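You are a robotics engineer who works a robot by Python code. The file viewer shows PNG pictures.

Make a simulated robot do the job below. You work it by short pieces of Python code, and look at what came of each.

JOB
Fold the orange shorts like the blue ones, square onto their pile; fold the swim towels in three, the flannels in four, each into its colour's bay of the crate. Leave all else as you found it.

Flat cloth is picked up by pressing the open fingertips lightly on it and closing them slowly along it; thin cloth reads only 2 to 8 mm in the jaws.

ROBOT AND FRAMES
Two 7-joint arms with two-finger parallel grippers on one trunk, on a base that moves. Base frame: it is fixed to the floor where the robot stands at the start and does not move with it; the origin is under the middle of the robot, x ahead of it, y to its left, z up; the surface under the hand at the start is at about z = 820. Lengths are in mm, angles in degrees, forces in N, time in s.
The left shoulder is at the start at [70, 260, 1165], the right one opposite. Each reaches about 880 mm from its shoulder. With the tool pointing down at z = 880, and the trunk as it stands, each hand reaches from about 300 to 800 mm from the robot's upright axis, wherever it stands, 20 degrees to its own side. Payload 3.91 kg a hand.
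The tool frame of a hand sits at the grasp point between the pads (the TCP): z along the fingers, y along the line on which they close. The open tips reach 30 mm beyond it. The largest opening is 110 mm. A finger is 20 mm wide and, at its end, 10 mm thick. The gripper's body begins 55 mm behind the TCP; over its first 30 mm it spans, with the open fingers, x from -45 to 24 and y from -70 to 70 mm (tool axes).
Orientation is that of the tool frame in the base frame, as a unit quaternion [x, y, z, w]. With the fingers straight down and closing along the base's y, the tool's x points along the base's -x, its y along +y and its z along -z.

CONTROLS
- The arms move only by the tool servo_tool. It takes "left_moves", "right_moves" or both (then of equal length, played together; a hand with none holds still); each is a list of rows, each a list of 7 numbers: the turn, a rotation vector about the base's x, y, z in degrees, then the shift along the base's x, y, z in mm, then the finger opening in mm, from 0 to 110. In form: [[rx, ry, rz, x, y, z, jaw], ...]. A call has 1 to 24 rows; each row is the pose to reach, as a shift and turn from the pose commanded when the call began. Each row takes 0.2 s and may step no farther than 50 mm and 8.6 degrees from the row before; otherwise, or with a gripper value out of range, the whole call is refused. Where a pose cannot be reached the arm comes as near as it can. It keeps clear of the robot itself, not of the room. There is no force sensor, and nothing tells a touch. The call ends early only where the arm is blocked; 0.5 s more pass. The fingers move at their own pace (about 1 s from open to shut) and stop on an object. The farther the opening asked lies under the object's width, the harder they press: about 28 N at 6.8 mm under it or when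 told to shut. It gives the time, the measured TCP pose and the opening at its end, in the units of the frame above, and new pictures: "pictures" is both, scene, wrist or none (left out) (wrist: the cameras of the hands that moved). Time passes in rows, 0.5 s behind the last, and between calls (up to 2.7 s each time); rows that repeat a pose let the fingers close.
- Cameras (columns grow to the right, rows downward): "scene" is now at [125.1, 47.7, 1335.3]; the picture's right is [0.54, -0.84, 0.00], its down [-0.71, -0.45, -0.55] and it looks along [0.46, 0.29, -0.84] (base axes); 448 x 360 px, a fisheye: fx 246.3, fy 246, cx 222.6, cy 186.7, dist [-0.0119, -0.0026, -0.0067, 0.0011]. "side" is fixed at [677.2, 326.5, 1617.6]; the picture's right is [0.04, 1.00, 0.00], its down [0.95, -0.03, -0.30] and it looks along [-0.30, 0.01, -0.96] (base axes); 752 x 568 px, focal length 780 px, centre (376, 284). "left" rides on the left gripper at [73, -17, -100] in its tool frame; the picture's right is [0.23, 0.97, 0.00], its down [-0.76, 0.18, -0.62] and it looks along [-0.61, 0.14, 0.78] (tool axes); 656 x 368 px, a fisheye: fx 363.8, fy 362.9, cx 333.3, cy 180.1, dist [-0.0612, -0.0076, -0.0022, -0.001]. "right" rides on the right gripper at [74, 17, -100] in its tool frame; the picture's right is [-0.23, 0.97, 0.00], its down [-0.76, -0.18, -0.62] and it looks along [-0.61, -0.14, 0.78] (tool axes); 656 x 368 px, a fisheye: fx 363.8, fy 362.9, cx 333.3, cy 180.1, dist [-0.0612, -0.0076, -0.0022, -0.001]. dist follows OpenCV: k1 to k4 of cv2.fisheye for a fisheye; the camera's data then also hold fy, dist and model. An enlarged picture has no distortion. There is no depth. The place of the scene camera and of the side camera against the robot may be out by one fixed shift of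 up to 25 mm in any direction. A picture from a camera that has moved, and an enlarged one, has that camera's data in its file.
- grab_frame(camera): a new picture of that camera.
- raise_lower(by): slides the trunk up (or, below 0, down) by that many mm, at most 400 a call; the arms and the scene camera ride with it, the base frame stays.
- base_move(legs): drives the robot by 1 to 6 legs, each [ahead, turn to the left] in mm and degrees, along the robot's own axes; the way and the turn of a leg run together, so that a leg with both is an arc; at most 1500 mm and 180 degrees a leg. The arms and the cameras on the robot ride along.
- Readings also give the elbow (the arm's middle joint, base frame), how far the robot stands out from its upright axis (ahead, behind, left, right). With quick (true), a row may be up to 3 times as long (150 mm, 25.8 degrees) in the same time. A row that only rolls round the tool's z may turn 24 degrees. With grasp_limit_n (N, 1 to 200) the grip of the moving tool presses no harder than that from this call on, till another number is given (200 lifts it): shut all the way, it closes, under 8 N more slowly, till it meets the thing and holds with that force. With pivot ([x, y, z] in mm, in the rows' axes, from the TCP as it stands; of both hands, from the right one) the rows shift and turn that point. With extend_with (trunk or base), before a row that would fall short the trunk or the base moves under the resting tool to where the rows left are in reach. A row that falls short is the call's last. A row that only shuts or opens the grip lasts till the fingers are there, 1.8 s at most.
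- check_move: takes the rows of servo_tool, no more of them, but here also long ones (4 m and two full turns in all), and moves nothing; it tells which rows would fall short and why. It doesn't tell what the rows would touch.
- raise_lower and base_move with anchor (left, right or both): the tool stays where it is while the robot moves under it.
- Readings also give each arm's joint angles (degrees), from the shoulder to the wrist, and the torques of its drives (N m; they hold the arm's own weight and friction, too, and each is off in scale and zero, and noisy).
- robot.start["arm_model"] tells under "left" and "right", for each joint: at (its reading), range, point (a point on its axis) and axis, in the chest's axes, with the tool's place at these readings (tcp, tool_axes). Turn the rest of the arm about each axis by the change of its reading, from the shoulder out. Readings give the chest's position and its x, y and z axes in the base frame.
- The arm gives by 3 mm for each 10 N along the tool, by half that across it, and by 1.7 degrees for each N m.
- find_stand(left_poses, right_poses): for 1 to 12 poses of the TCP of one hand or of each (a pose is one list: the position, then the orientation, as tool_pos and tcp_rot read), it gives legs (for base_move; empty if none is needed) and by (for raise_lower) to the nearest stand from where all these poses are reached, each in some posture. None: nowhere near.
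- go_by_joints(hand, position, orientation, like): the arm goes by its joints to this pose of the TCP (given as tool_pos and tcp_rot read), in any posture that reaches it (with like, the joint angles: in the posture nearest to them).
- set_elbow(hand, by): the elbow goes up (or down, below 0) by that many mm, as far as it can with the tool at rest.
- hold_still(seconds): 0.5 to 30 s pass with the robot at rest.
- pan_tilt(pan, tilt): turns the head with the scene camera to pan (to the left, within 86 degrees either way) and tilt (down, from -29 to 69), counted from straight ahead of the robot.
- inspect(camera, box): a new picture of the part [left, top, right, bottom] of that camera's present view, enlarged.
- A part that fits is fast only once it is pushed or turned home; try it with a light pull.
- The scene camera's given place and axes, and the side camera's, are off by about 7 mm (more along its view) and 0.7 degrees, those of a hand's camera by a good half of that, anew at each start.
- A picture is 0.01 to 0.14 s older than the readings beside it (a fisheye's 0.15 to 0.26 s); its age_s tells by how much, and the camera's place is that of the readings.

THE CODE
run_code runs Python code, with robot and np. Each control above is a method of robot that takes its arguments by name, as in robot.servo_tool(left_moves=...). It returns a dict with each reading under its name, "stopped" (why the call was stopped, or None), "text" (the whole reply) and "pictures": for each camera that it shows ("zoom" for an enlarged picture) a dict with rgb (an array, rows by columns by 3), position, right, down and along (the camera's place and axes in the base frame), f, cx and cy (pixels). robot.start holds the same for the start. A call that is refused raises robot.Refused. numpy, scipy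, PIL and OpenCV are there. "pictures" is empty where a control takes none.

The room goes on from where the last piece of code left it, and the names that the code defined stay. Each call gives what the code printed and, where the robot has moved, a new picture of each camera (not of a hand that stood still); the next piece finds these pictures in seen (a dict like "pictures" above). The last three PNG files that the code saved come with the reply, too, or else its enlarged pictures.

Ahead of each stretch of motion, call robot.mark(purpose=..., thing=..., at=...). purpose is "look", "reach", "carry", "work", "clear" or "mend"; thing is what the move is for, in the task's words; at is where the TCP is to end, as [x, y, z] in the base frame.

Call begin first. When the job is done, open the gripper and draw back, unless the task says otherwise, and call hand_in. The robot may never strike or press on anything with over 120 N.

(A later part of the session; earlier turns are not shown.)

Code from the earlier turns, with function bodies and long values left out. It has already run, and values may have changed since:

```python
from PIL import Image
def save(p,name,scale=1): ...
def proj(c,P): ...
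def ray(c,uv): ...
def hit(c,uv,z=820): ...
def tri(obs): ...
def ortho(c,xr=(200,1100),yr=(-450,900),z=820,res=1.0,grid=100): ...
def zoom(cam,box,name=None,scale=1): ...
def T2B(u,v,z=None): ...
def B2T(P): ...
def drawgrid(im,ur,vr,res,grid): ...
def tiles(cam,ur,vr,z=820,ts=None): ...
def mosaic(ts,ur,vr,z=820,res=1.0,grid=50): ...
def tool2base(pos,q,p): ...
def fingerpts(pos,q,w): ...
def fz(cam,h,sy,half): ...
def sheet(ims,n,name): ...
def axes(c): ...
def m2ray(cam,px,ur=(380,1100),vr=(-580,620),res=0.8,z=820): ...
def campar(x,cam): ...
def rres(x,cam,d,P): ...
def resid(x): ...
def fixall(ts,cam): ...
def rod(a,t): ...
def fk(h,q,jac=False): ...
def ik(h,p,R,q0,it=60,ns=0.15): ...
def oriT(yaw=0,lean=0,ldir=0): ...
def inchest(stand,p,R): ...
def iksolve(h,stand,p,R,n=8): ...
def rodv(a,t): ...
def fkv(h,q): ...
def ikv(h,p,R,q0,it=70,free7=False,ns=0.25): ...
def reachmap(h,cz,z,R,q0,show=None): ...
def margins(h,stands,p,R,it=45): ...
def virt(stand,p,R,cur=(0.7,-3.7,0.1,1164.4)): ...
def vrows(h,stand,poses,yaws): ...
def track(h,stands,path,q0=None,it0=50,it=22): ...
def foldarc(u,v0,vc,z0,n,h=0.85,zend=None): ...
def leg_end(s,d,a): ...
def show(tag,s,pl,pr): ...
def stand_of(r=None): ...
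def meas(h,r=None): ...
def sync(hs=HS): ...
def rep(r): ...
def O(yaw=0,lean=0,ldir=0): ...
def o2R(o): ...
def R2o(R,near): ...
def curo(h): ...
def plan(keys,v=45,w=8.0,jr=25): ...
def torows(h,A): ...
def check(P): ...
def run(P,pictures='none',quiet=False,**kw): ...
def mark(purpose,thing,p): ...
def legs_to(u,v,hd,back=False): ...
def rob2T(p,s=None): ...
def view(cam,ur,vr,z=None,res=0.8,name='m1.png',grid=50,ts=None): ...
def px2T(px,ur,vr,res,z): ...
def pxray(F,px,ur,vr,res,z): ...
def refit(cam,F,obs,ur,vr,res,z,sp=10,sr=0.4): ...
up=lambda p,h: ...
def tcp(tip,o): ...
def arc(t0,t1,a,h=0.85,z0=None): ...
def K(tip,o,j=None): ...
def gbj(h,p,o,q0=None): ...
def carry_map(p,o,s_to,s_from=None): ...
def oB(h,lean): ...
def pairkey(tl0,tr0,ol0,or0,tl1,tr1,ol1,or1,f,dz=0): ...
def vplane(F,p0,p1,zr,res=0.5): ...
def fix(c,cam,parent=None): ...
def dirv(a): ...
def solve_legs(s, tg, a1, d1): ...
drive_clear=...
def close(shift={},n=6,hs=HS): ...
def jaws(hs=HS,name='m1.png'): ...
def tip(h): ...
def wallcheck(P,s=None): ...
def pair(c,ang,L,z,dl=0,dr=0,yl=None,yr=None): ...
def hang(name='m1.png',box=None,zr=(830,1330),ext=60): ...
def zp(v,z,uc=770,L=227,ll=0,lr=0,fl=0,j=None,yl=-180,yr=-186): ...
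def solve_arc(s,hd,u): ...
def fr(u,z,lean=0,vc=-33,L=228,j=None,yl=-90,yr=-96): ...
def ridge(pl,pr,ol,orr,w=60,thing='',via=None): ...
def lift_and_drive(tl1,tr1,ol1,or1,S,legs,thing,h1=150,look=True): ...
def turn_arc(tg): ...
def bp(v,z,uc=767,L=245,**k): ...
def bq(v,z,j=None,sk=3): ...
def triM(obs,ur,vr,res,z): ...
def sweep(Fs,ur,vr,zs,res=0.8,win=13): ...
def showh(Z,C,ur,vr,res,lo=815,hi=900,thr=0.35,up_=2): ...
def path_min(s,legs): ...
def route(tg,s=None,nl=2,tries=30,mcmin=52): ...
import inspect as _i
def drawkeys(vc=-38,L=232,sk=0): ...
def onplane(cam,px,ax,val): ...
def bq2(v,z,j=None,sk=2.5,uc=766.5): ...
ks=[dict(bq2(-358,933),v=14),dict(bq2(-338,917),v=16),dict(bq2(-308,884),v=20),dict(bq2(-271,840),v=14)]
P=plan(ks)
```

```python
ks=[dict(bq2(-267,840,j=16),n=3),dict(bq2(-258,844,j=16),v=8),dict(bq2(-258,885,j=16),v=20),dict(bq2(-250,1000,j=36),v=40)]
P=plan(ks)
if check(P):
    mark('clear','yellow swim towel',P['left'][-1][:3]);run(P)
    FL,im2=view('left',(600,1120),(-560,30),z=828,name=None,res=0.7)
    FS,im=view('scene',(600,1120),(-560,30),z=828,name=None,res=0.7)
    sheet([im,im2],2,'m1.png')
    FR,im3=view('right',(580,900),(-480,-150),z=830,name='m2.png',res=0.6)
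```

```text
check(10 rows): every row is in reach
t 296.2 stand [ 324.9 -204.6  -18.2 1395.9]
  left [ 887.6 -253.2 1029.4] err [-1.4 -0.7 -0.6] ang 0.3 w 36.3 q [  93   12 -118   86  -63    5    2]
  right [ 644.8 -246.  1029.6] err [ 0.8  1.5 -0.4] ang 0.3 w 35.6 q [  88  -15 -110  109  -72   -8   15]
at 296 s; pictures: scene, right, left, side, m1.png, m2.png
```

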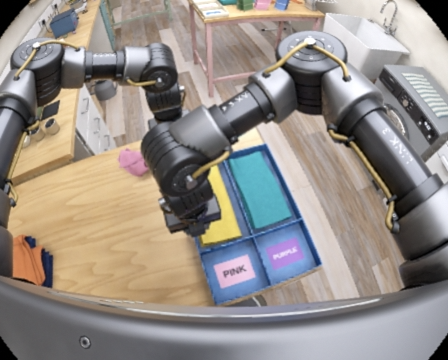

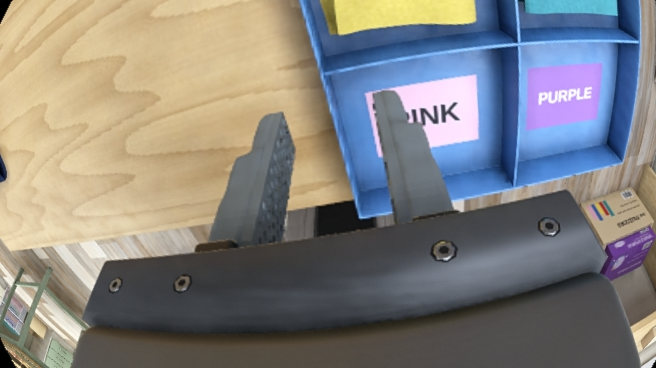

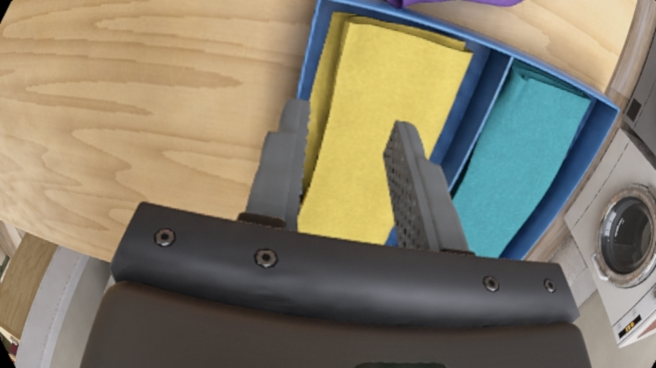

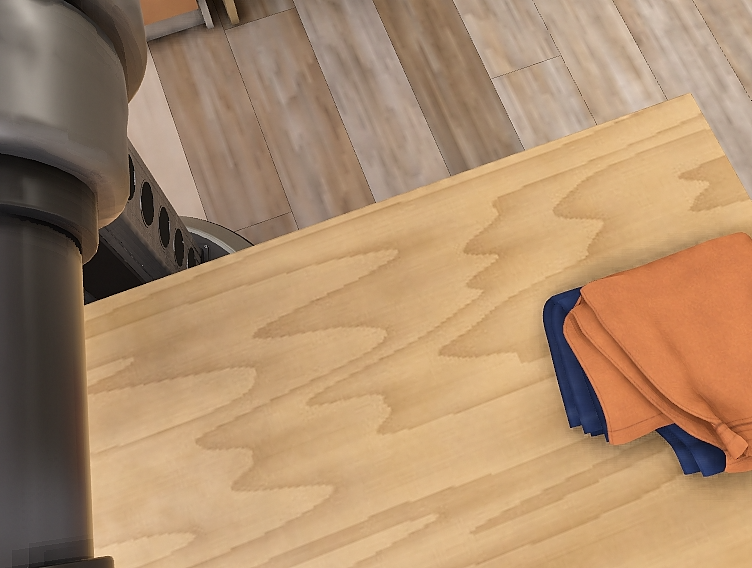

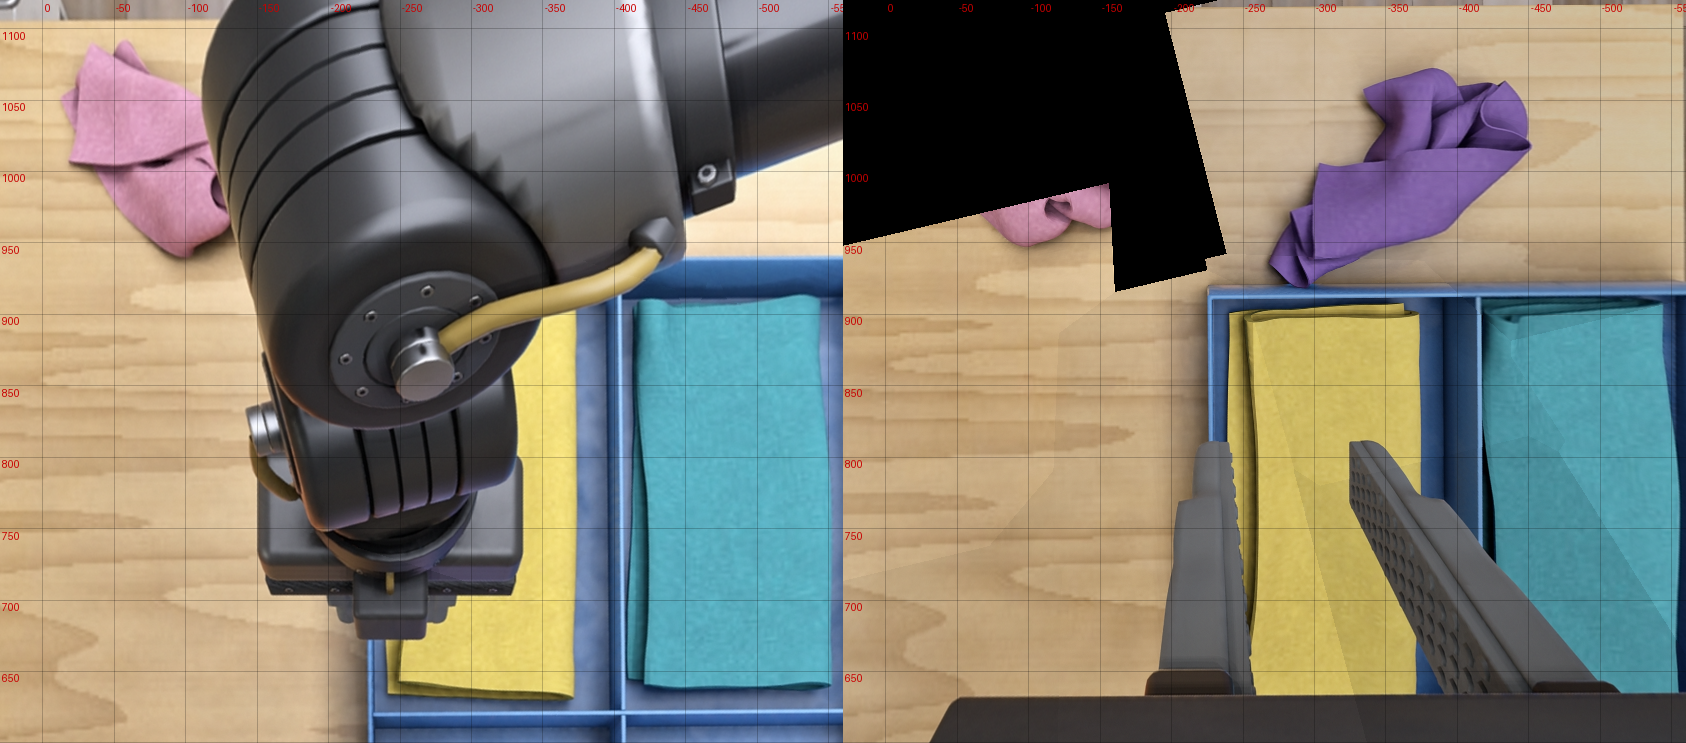

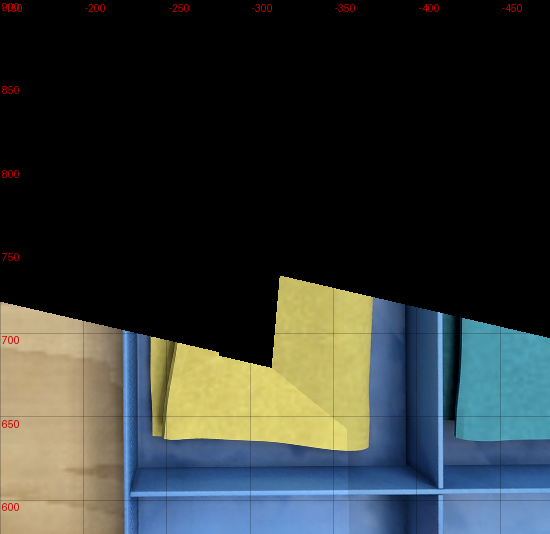

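```python
FP1,im=view('left',(900,1100),(-480,-250),z=830,name=None,res=0.3,grid=20)
FP2,im2=view('scene',(920,1120),(-230,10),z=830,name=None,res=0.3,grid=20)
sheet([im,im2],2,'m1.png')
Fs={n:v for n,v in globals().items() if n.startswith('F') and isinstance(v,list) and len(v) and isinstance(v[0],dict) and 'rgb' in v[0]}
for n,v in Fs.items():
    uv=[proj(c,T2B(1020,-100,830)) for c in v];ok=[c['f'] for c,p in zip(v,uv) if 0<p[0]<c['rgb'].shape[1] and 0<p[1]<c['rgb'].shape[0]]
    uv=[proj(c,T2B(1000,-370,830)) for c in v];ok2=[c['f'] for c,p in zip(v,uv) if 0<p[0]<c['rgb'].shape[1] and 0<p[1]<c['rgb'].shape[0]]
    print(n,len(v),np.round(B2T(v[0]['position'])),np.round(max(ok+[0])),np.round(max(ok2+[0])))
```

```text
F1 16 [ 147.   -5. 1553.] 1052.0 1012.0
F1l 9 [ 593.   99. 1186.] 0 0
F1r 7 [ 366. -120. 1361.] 854.0 1066.0
F2 5 [ 962. -356. 1068.] 0 0
F2l 9 [ 817.  367. 1186.] 0 0
F2r 9 [ 573.  167. 1360.] 999.0 999.0
Fs 10 [ 366.  214. 1539.] 1088.0 1100.0
Fd 5 [ 755.   87. 1624.] 0 0
F 5 [ 461. -252. 1577.] 1146.0 1159.0
F3 3 [ 713. -399. 1062.] 0 0
F4 16 [ 597.  205. 1540.] 877.0 877.0
F4r 9 [ 996.  232. 1150.] 552.0 321.0
F4l 7 [1033.  488. 1154.] 1010.0 364.0
F5 10 [ 598.  206. 1575.] 1120.0 873.0
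F6 7 [ 458. -292. 1575.] 1041.0 246.0
F0s 19 [ 147.   -5. 1356.] 897.0 847.0
F7 7 [ 578. -110. 1575.] 1671.0 246.0
F7l 5 [ 972.  335. 1006.] 364.0 0
F7r 5 [ 997.  106. 1043.] 364.0 364.0
FL 9 [ 964. -226. 1134.] 0 310.0
FS 10 [ 463. -253. 1576.] 1032.0 1182.0
FR 4 [ 715. -264. 1132.] 0 0
FP1 3 [ 964. -226. 1134.] 0 583.0
FP2 3 [ 463. -253. 1576.] 1087.0 1087.0
at 296 s; pictures: m1.png
```

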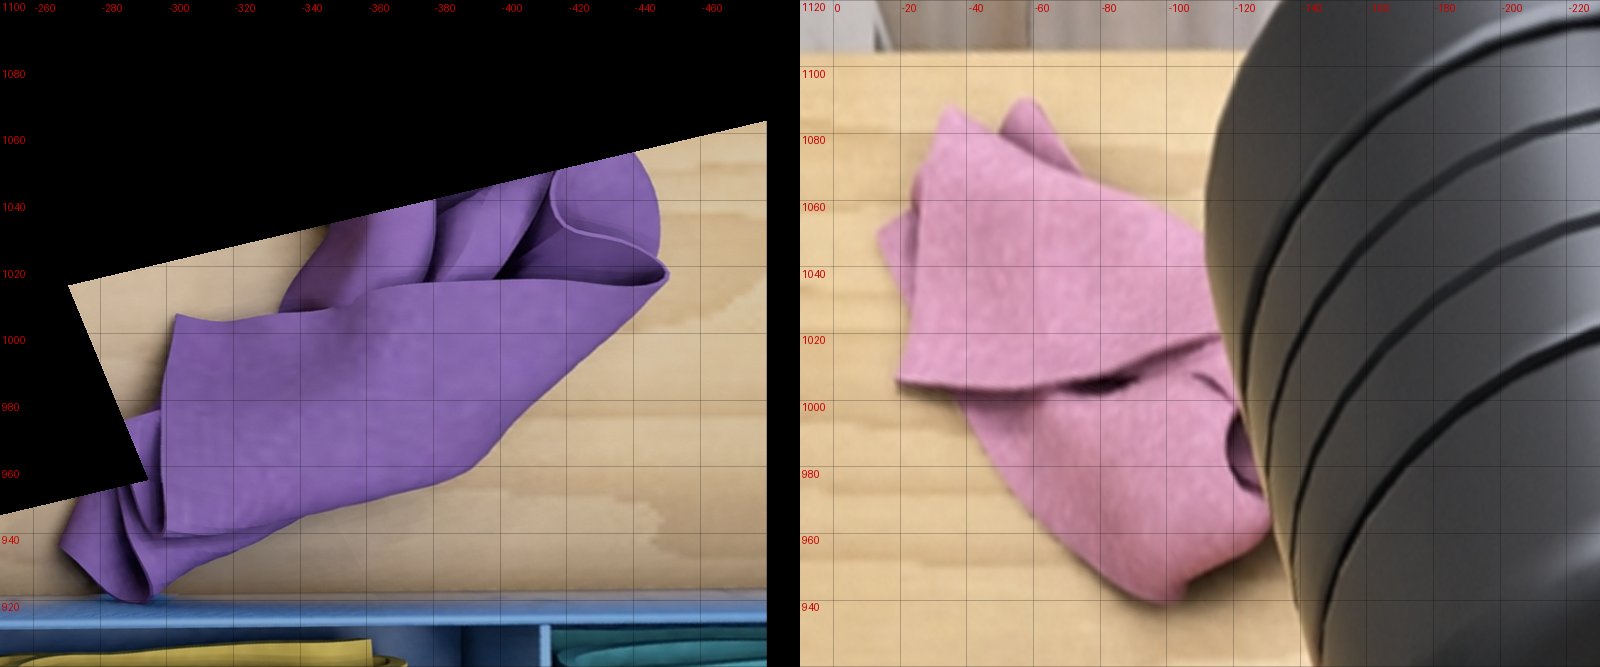

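```python
ur=(920,1120);vr=(-230,10)
ims=[mosaic(globals()[n],ur,vr,830,0.37,20) for n in ('F7','F4l','F5','F7r','F2r','F6')]
sheet(ims,3,'m1.png')
ur=(900,1100);vr=(-490,-250)
ims=[mosaic(globals()[n],ur,vr,830,0.37,20) for n in ('FL','F','Fs','F2r','F7r','F5')]
sheet(ims,3,'m2.png')
```

```text
Traceback (most recent call last):
  File "code103", line 5, in <module>
    ims=[mosaic(globals()[n],ur,vr,830,0.37,20) for n in ('FL','F','Fs','F2r','F7r','F5')]
         ~~~~~~^^^^^^^^^^^^^^^^^^^^^^^^^^^^^^^^
  File "code5", line 42, in mosaic
    uv=proj(c,P).astype(np.float32); H,W=c['rgb'].shape[:2]
       ~~~~^^^^^
  File "code2", line 7, in proj
    d=P-np.asarray(c['position'])
                   ~^^^^^^^^^^^^
TypeError: string indices must be integers, not 'str'
at 296 s; pictures: m1.png
```

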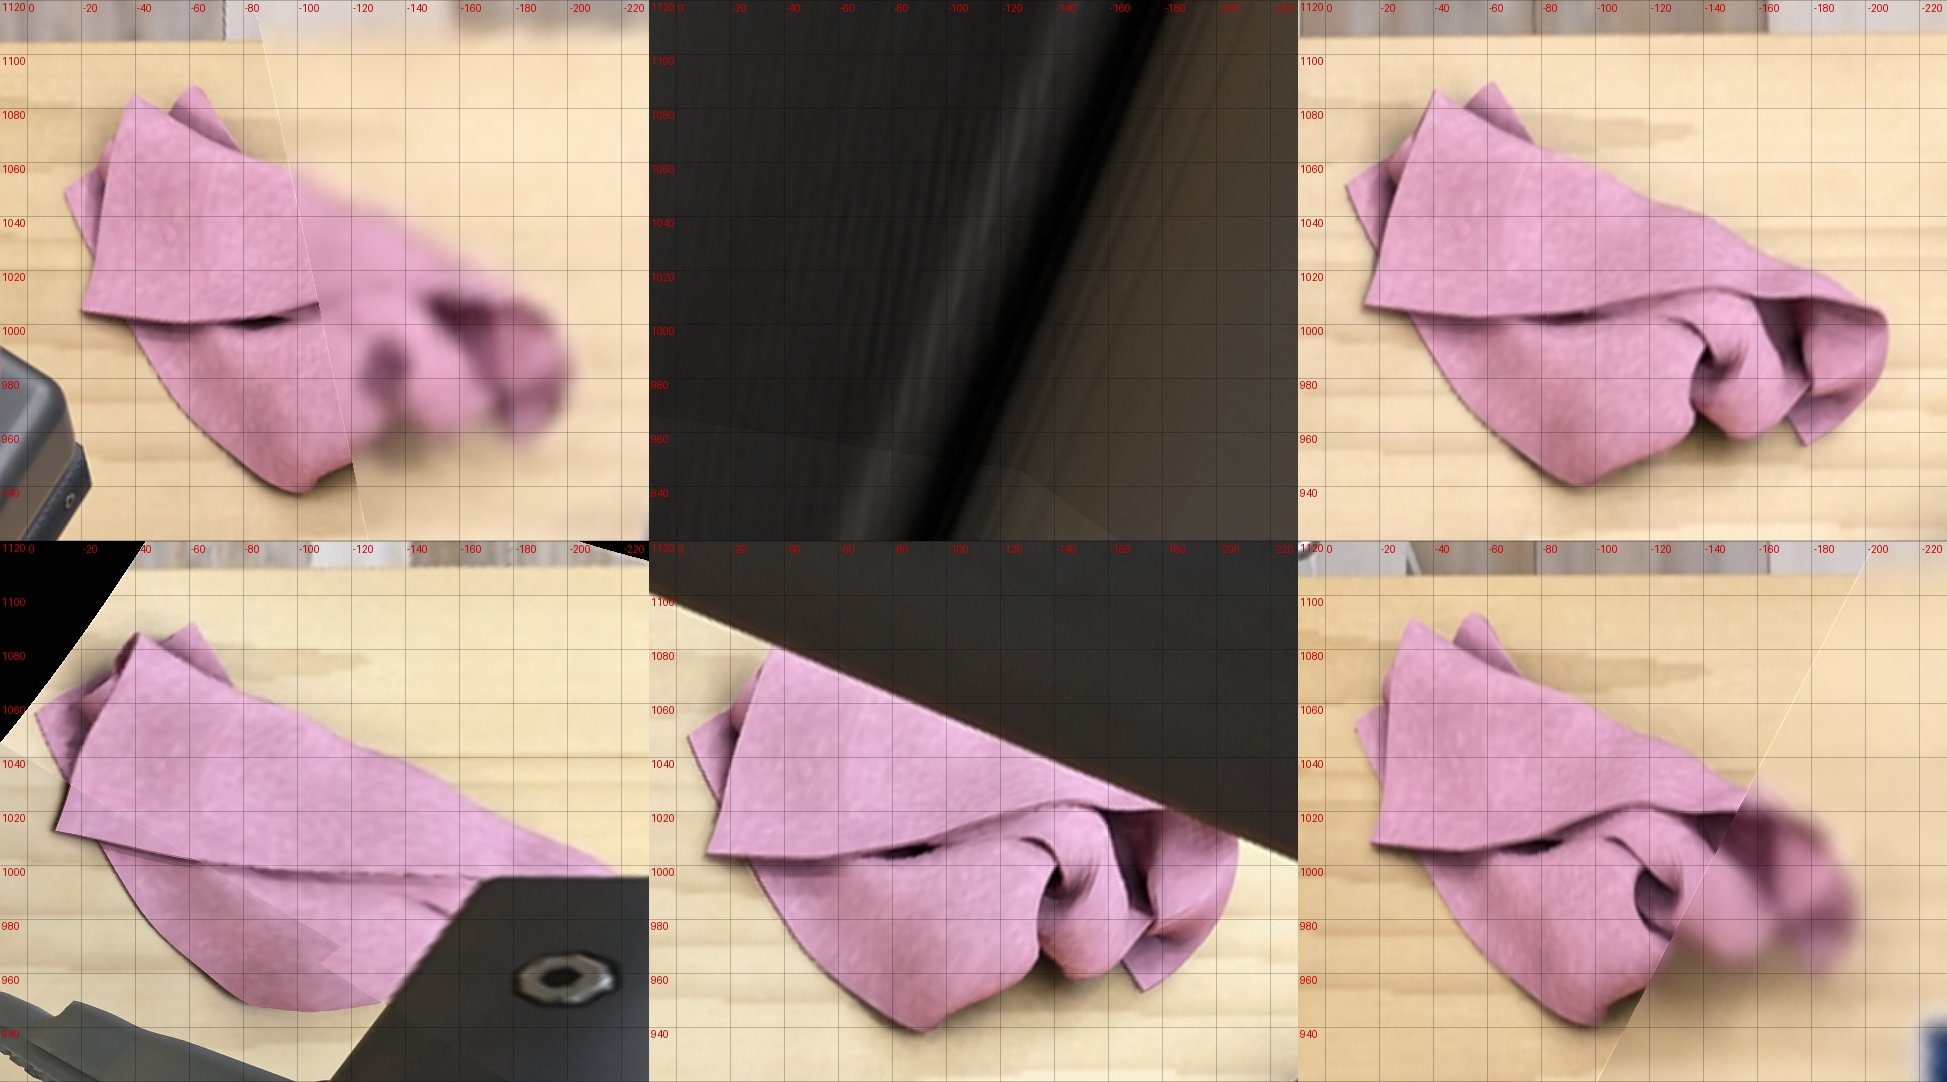

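```python
FV={n:globals()[n] for n in ('FL','F','F2r','F7r','F5','F7','F6','FP1','FS','F4','F4r','F1','F1r')}
ur=(900,1100);vr=(-490,-250)
ims=[mosaic(FV[n],ur,vr,830,0.37,20) for n in ('FL','F','F5','F2r','F7r','F1r')]
sheet(ims,3,'m2.png')
c=robot.grab_frame(camera='left')['pictures']['left'];print(proj(fix(c,'left'),np.array([T2B(1060,-430,830),T2B(1005,-303,830),T2B(1060,-335,825)])))
```

```text
[[ 567.4  -59. ]
 [ 437.3  -73.8]
 [ 483.3 -106.8]]
at 296 s; pictures: m2.png
```

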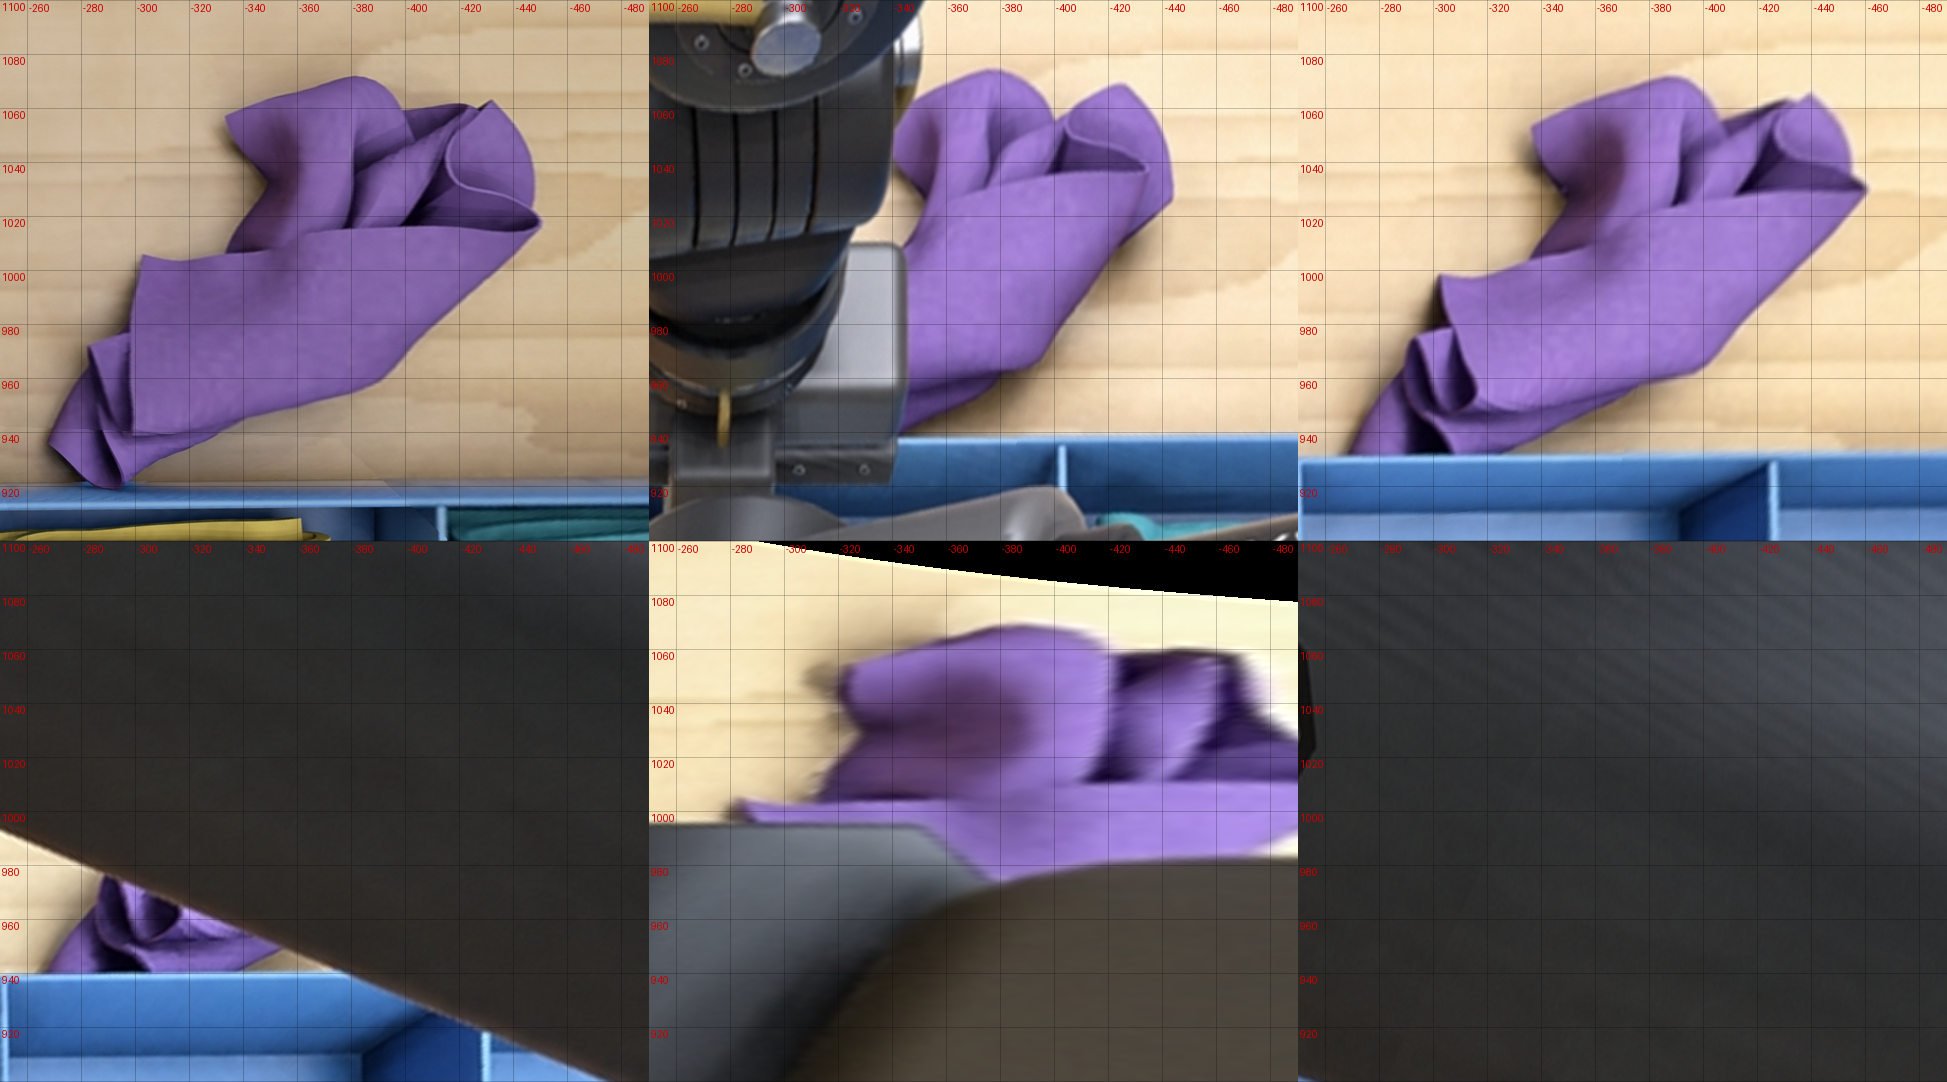

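```python
ur=(920,1120);vr=(-230,10)
print('A',triM([(FV['F7'],(82,311)),(FV['F5'],(66,303)),(FV['F7r'],(55,289)),(FV['F2r'],(58,312)),(FV['F6'],(73,302))],ur,vr,0.37,830))
print('D',triM([(FV['F7'],(64,191)),(FV['F5'],(47,186)),(FV['F7r'],(35,172)),(FV['F2r'],(39,195)),(FV['F6'],(57,182))],ur,vr,0.37,830))
print('B',triM([(FV['F5'],(506,445)),(FV['F2r'],(493,451))],ur,vr,0.37,830))
ur=(900,1100);vr=(-490,-250)
print("A'",triM([(FV['FL'],(143,255)),(FV['F5'],(140,275)),(FV['F7r'],(85,262))],ur,vr,0.37,830))
print("B'",triM([(FV['FL'],(492,100)),(FV['F5'],(512,94)),(FV['F'],(474,84))],ur,vr,0.37,830))
print("apex'",triM([(FV['FL'],(542,224)),(FV['F5'],(569,188)),(FV['F'],(498,170))],ur,vr,0.37,830))
print("C'",triM([(FV['FL'],(225,117)),(FV['F5'],(233,127))],ur,vr,0.37,830))
ur=(930,1040);vr=(-220,-110)
ims=[mosaic(FV[n],ur,vr,825,0.17,10) for n in ('F5','F2r','F')]
sheet(ims,3,'m1.png')
ur=(990,1100);vr=(-480,-370)
ims=[mosaic(FV[n],ur,vr,830,0.17,10) for n in ('FL','F5','F')]
sheet(ims,3,'m2.png')
```

```text
A (array([1013.1,  -16.2,  820.1]), [3.6, 1.1, 0.8, 1.4, 3.0])
D (array([1058.8,   -9.5,  818.6]), [3.2, 1.4, 1.0, 1.3, 3.1])
B (array([ 962.4, -182.7,  816.4]), [1.6, 1.6])
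A' (array([1005.2, -307.8,  816.9]), [2.7, 2.5, 2.1])
B' (array([1055.7, -422.1,  847. ]), [2.4, 2.6, 0.8])
apex' (array([1010. , -426.1,  865.6]), [1.8, 2.1, 0.5])
C' (array([1054.9, -334.8,  830. ]), [2.4, 2.4])
at 296 s; pictures: m1.png, m2.png
```

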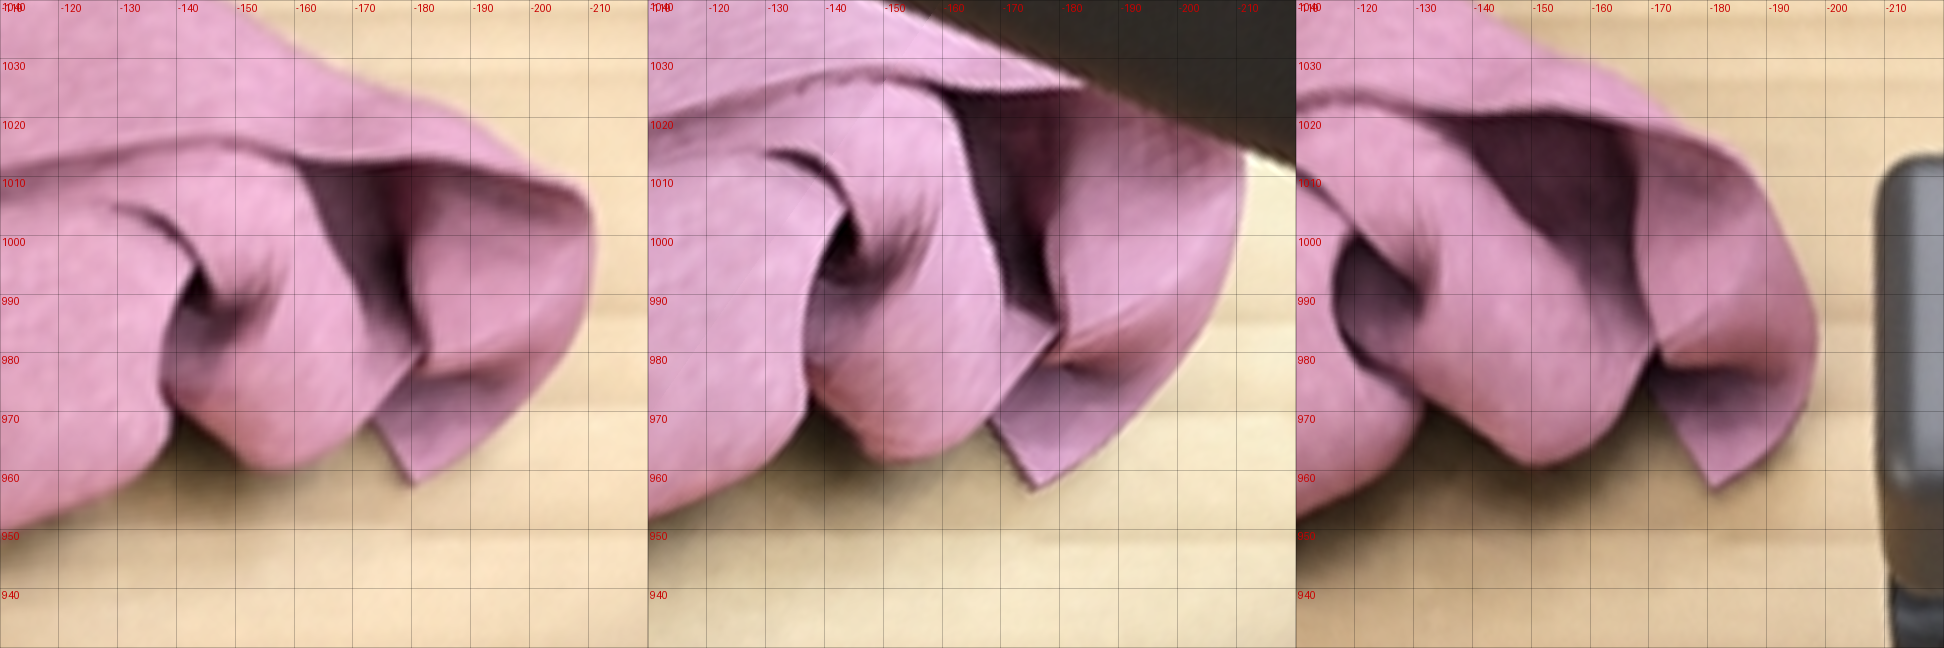

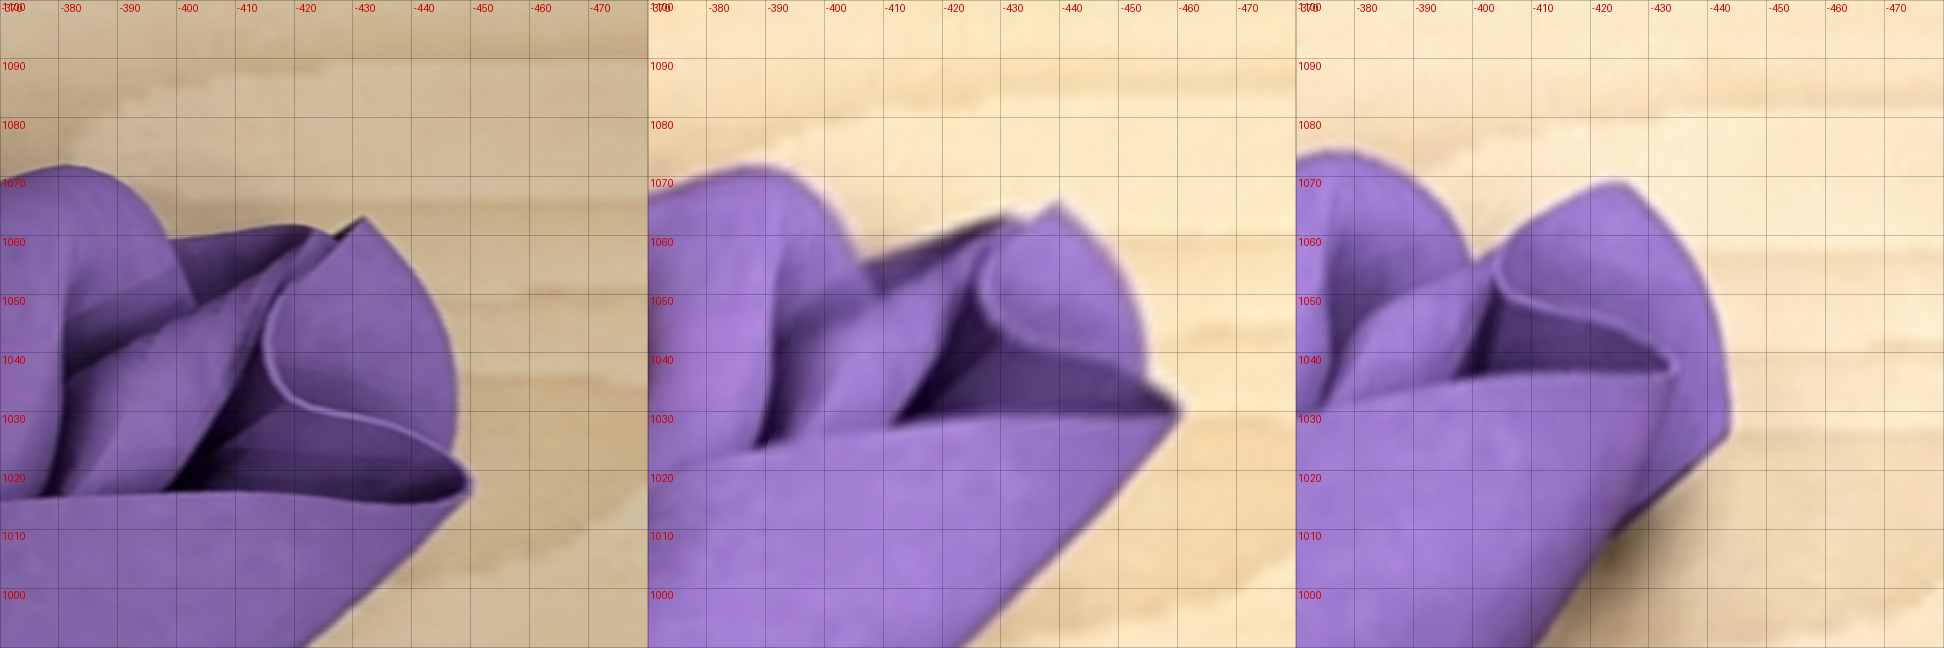

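```python
s0=stand_of()
pathL=[K((1015,-22,880),O(-100),0),K((1020,-25,820),O(-100),0),K((1020,-25,820),O(-65),0),K((980,10,1100),O(-100),0)]
pathR=[K((965,-185,880),O(-275),0),K((970,-185,820),O(-275),0),K((970,-185,820),O(-235),0),K((930,-200,1100),O(-280),0)]
c=[];LG=[]
for t in (0,10,20,30,40):
  for hd in (0,5,10,15,20):
    for u in (410,425,440,455,470):
        s1=leg_end(s0,0,t);l=solve_arc(s1,hd,u);e=leg_end(s1,*l);legs=([[0,t]] if t else [])+[l]
        ee,ml,mc,bk=path_min(s0,np.array(legs))
        if ml>=325 and mc>=50:
            for cz in (1396,1330): c.append((e[0],e[1],e[2],cz));LG.append(legs)
res=[]
for h,pa in (('left',pathL),('right',pathR)):
    m,q=track(h,c,[(k[0],o2R(k[1])) for k in pa],q0=[75,10,-110,70,-60,0,50]);res.append(m)
M=np.minimum(*res).min(0)
for i in np.argsort(-M)[:30]: print(np.round(c[i]),LG[i],res[0][:,i].round(),res[1][:,i].round())
```

```text
[ 455. -174.    5. 1330.] [[0, 40], [134.2, -16.8]] [23. 25. 21. 18.] [23. 24. 24. 19.]
[ 455. -185.    5. 1330.] [[0, 30], [131.5, -6.8]] [23. 26. 21. 18.] [23. 22. 22. 18.]
[ 455. -180.   10. 1330.] [[0, 30], [132.5, -1.8]] [22. 17. 18. 17.] [24. 26. 26. 19.]
[ 470. -177.    0. 1330.] [[0, 40], [148.6, -21.8]] [24. 27. 23. 18.] [19. 18. 17. 19.]
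[ 440. -177.    5. 1330.] [[0, 40], [118.7, -16.8]] [23. 24. 21. 17.] [23. 23. 22. 18.]
[ 440. -188.    5. 1330.] [[0, 30], [116.4, -6.8]] [23. 25. 21. 17.] [23. 21. 21. 18.]
[ 425. -181.    5. 1330.] [[0, 40], [103.2, -16.8]] [22. 21. 21. 17.] [23. 22. 21. 18.]
[ 425. -190.    5. 1330.] [[0, 30], [101.2, -6.8]] [23. 23. 21. 17.] [22. 20. 20. 18.]
[ 440. -177.    5. 1396.] [[0, 40], [118.7, -16.8]] [24. 17. 17. 18.] [23. 20. 20. 17.]
[ 455. -174.    5. 1396.] [[0, 40], [134.2, -16.8]] [24. 20. 21. 16.] [23. 22. 21. 17.]
[ 455. -185.    5. 1396.] [[0, 30], [131.5, -6.8]] [24. 22. 23. 16.] [23. 20. 20. 17.]
[ 455. -180.    0. 1330.] [[0, 40], [133.2, -21.8]] [24. 27. 23. 17.] [18. 17. 16. 18.]
[ 410. -184.    5. 1330.] [[0, 40], [87.8, -16.8]] [22. 18. 18. 16.] [22. 20. 19. 17.]
[ 410. -192.    5. 1330.] [[0, 30], [86.0, -6.8]] [22. 19. 19. 16.] [21. 19. 18. 17.]
[ 440. -188.    5. 1396.] [[0, 30], [116.4, -6.8]] [24. 19. 18. 16.] [22. 19. 18. 17.]
[ 455. -168.   10. 1330.] [[0, 40], [135.5, -11.8]] [20. 16. 16. 17.] [24. 26. 26. 19.]
[ 470. -190.    0. 1330.] [[0, 30], [146.1, -11.8]] [24. 27. 23. 17.] [17. 16. 15. 18.]
[ 470. -177.    0. 1396.] [[0, 40], [148.6, -21.8]] [25. 29. 24. 17.] [19. 16. 15. 18.]
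[ 440. -182.    0. 1330.] [[0, 40], [117.9, -21.8]] [24. 26. 22. 17.] [17. 15. 14. 18.]
[ 440. -182.   10. 1330.] [[0, 30], [117.2, -1.8]] [20. 14. 15. 17.] [23. 26. 26. 18.]
[ 425. -190.    5. 1396.] [[0, 30], [101.2, -6.8]] [24. 14. 14. 17.] [21. 16. 16. 17.]
[ 455. -180.    0. 1396.] [[0, 40], [133.2, -21.8]] [25. 29. 24. 16.] [17. 14. 13. 17.]
[ 470. -190.    0. 1396.] [[0, 30], [146.1, -11.8]] [25. 29. 25. 17.] [17. 14. 13. 18.]
[ 440. -172.   10. 1330.] [[0, 40], [119.8, -11.8]] [18. 13. 13. 17.] [24. 26. 26. 18.]
[ 425. -185.    0. 1330.] [[0, 40], [102.5, -21.8]] [23. 26. 22. 17.] [16. 13. 13. 17.]
[ 425. -181.    5. 1396.] [[0, 40], [103.2, -16.8]] [23. 11. 11. 17.] [22. 18. 18. 17.]
[ 440. -182.    0. 1396.] [[0, 40], [117.9, -21.8]] [25. 28. 24. 16.] [16. 11. 11. 18.]
[ 410. -188.    0. 1330.] [[0, 40], [87.1, -21.8]] [23. 26. 22. 16.] [14. 11. 10. 17.]
[ 425. -185.   10. 1330.] [[0, 30], [101.9, -1.8]] [18. 10. 10. 16.] [23. 26. 25. 18.]
[ 455. -180.   10. 1396.] [[0, 30], [132.5, -1.8]] [19.  9.  9. 18.] [24. 28. 27. 18.]
at 296 s; pictures: none, as the robot has not moved
```

```python
legs=[[0,27],[125,-4]]
if drive_clear(legs):
    mark('reach','pink flannel',(1015,-22,905))
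    r=robot.base_move(legs=legs);rep(r);sync()
    print(tip('left'),tip('right'),curo('left'),curo('right'))
    oL=O(-95);oR=O(-268)
    P=plan([dict(left=K((1000,-15,950),O(-115),36),right=K((925,-180,945),O(-245),36),v=45),dict(left=K((1016,-18,872),oL,36),right=K((968,-186,880),oR,36),v=30)])
    if check(P):
        run(P)
        FA,im=view('left',(960,1100),(-90,30),z=821,name=None,res=0.2,grid=10)
        FB,im2=view('right',(920,1060),(-240,-120),z=821,name=None,res=0.2,grid=10)
        sheet([im,im2],2,'m1.png')
```

```text
clearance: wall 472, legs 341 (need 320), column 69; ends at [ 449. -190.    5. 1396.]
t 299.6 stand [ 450.5 -186.2    4.8 1395.1]
  left [ 985.8  -15.8 1030.3] err [ 96.8 236.7   0.3] ang 23.0 w 36.3 q [  93   12 -118   86  -63    4    2]
  right [ 761.4 -104.1 1029.9] err [117.4 143.4  -0.1] ang 22.8 w 35.6 q [  88  -15 -110  109  -72   -8   15]
[ 985.9  -15.8 1000.3] [ 761.4 -104.   999.9] [-157.     0.2   -0.1] [-157.2    0.1    0.1]
check(14 rows): every row is in reach
t 302.8 stand [ 450.4 -186.2    4.8 1394.8]
  left [1018.9  -19.1  901.3] err [ 2.9 -1.1 -0.7] ang 0.3 w 36.3 q [  74    6 -112   56  -62   -1   44]
  right [ 969.8 -186.1  911.5] err [ 1.8 -0.1  1.5] ang 0.4 w 35.6 q [  74    1 -111   68  -65   -7   71]
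at 303 s; pictures: scene, right, left, side, m1.png
```

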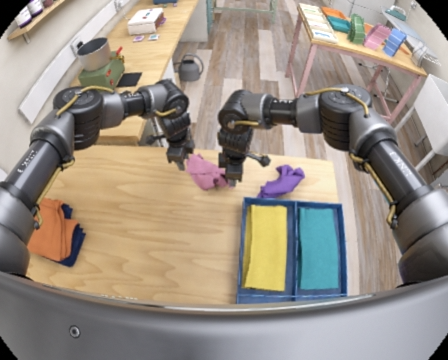

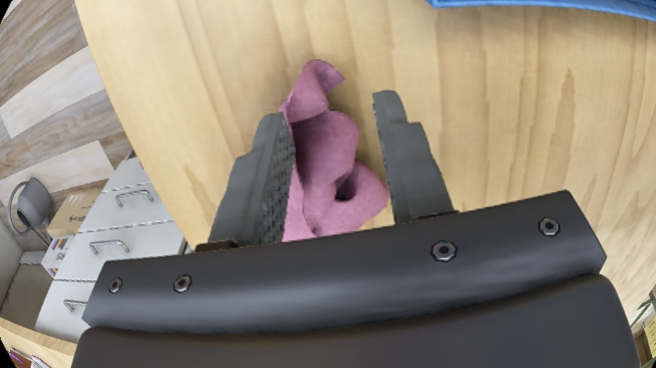

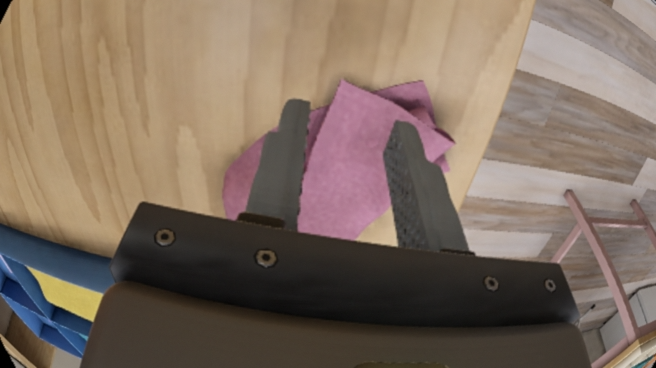

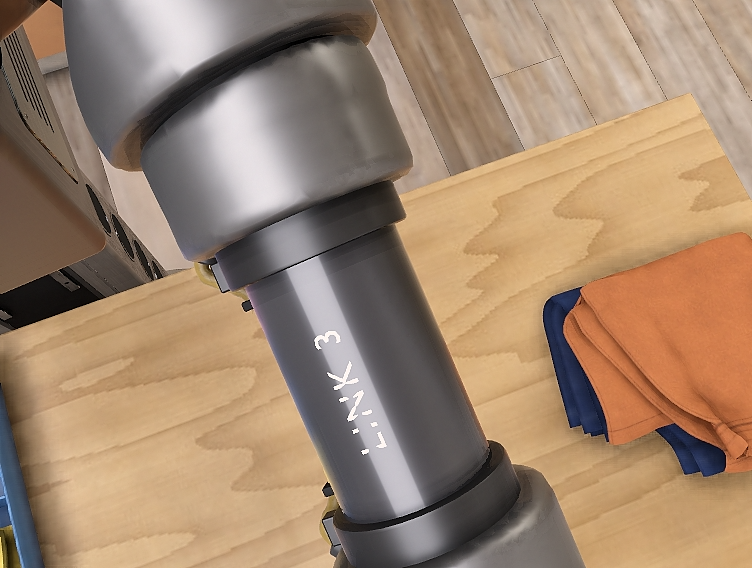

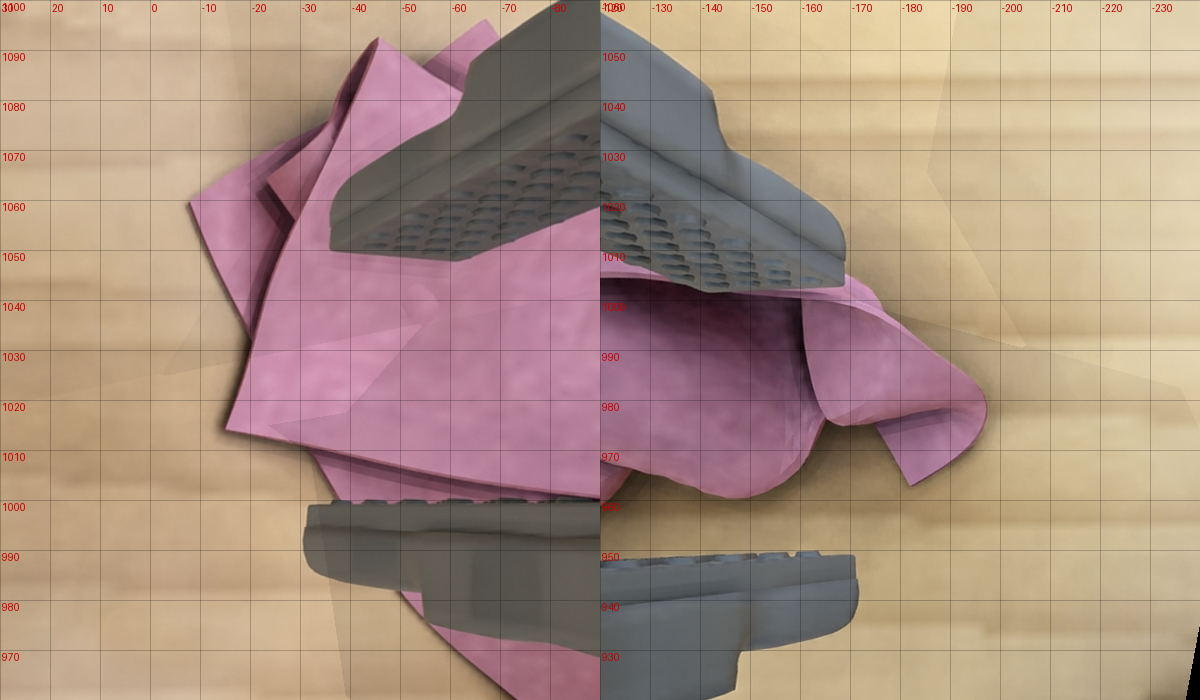

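```python
sheet([Image.fromarray(zoom('left',[290,40,470,190])['rgb']),Image.fromarray(zoom('right',[265,40,385,160])['rgb']),Image.fromarray(zoom('scene',[175,145,240,200])['rgb'])],3,'m1.png')
FS2,im=view('scene',(920,1110),(-230,20),z=821,name='m2.png',res=0.25,grid=20)
```

```text
at 303 s; pictures: m1.png, m2.png
```

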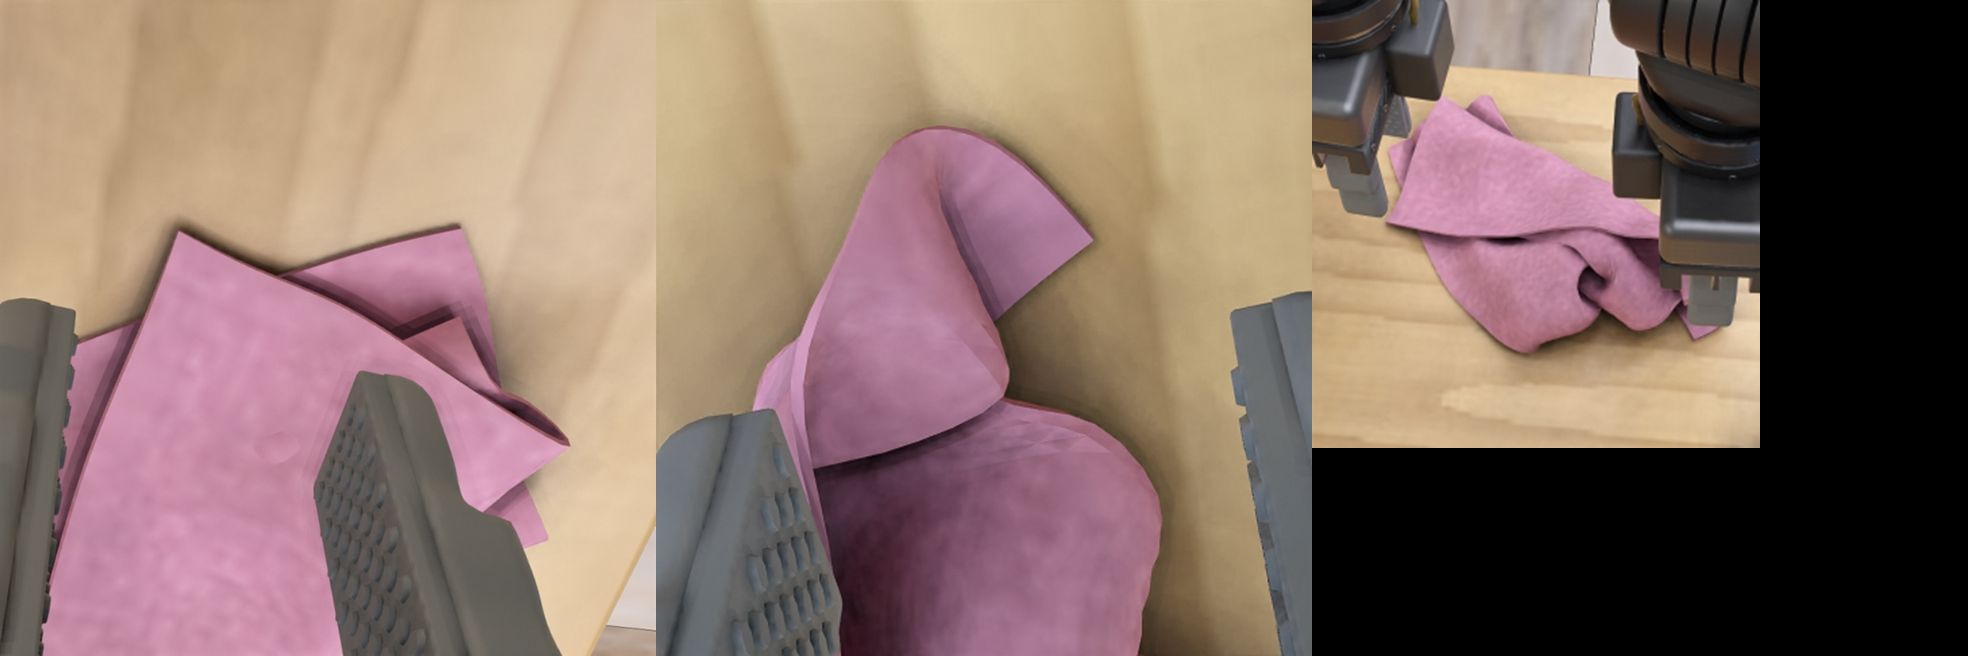

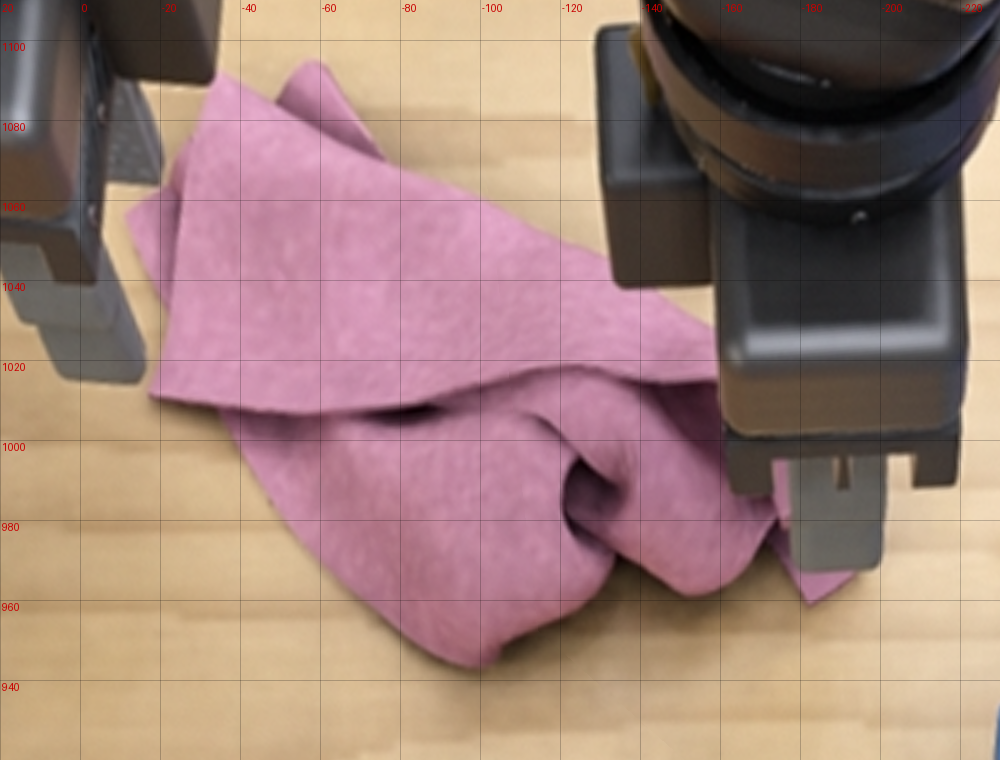

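```python
A=np.array([1014.3,-15,0]);B=np.array([963,-182,0]);dA=dirv(154);dB=dirv(195);tA=dirv(244);tB=dirv(285)
zc=np.array([0,0,818.5]);oL=O(-116,3,154);oR=O(-255,3,195)
pA=A+dA*10+tA*3+zc-[2,-1,0];pB=B+dB*10+tB*2+zc-[1.5,0,0]
kk=lambda a,b,j,v,ol=oL,orr=oR:dict(left=K(a,ol,j),right=K(b,orr,j),v=v)
ks=[kk(up(pA,25),up(pB,30),16,20),kk(up(pA,8),up(pB,8),16,12),kk(pA,pB,16,5),kk(pA+dA*5,pB+dB*5,16,5),kk(pA+dA*33,pB+dB*33,16,10),kk(pA+dA*37,pB+dB*37,16,5),
    kk(up(pA+dA*37,12),up(pB+dB*37,14),20,12),kk(up(pA+dA*20,30),up(pB+dB*20,34),34,14,O(-116),O(-255))]
P=plan(ks)
if check(P):
    mark('work','pink flannel',P['left'][-1][:3]);run(P)
    FA,im=view('left',(930,1070),(-70,50),z=821,name=None,res=0.2,grid=10)
    FB,im2=view('right',(890,1030),(-240,-120),z=821,name=None,res=0.2,grid=10)
    FS2,im3=view('scene',(890,1110),(-220,30),z=821,name=None,res=0.32,grid=20)
    sheet([im,im2,im3],3,'m1.png')
```

```text
check(15 rows): every row is in reach
t 306.6 stand [ 450.4 -186.2    4.8 1394.5]
  left [986.3  -5.7 878.3] err [ 2.2 -2.2 -0.2] ang 0.3 w 34.0 q [  74    9 -119   65  -56   -2   29]
  right [ 933.4 -192.   883.7] err [ 0.4 -0.3  1.2] ang 0.2 w 33.7 q [  72    2 -114   74  -61  -11   63]
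at 307 s; pictures: scene, right, left, side
```

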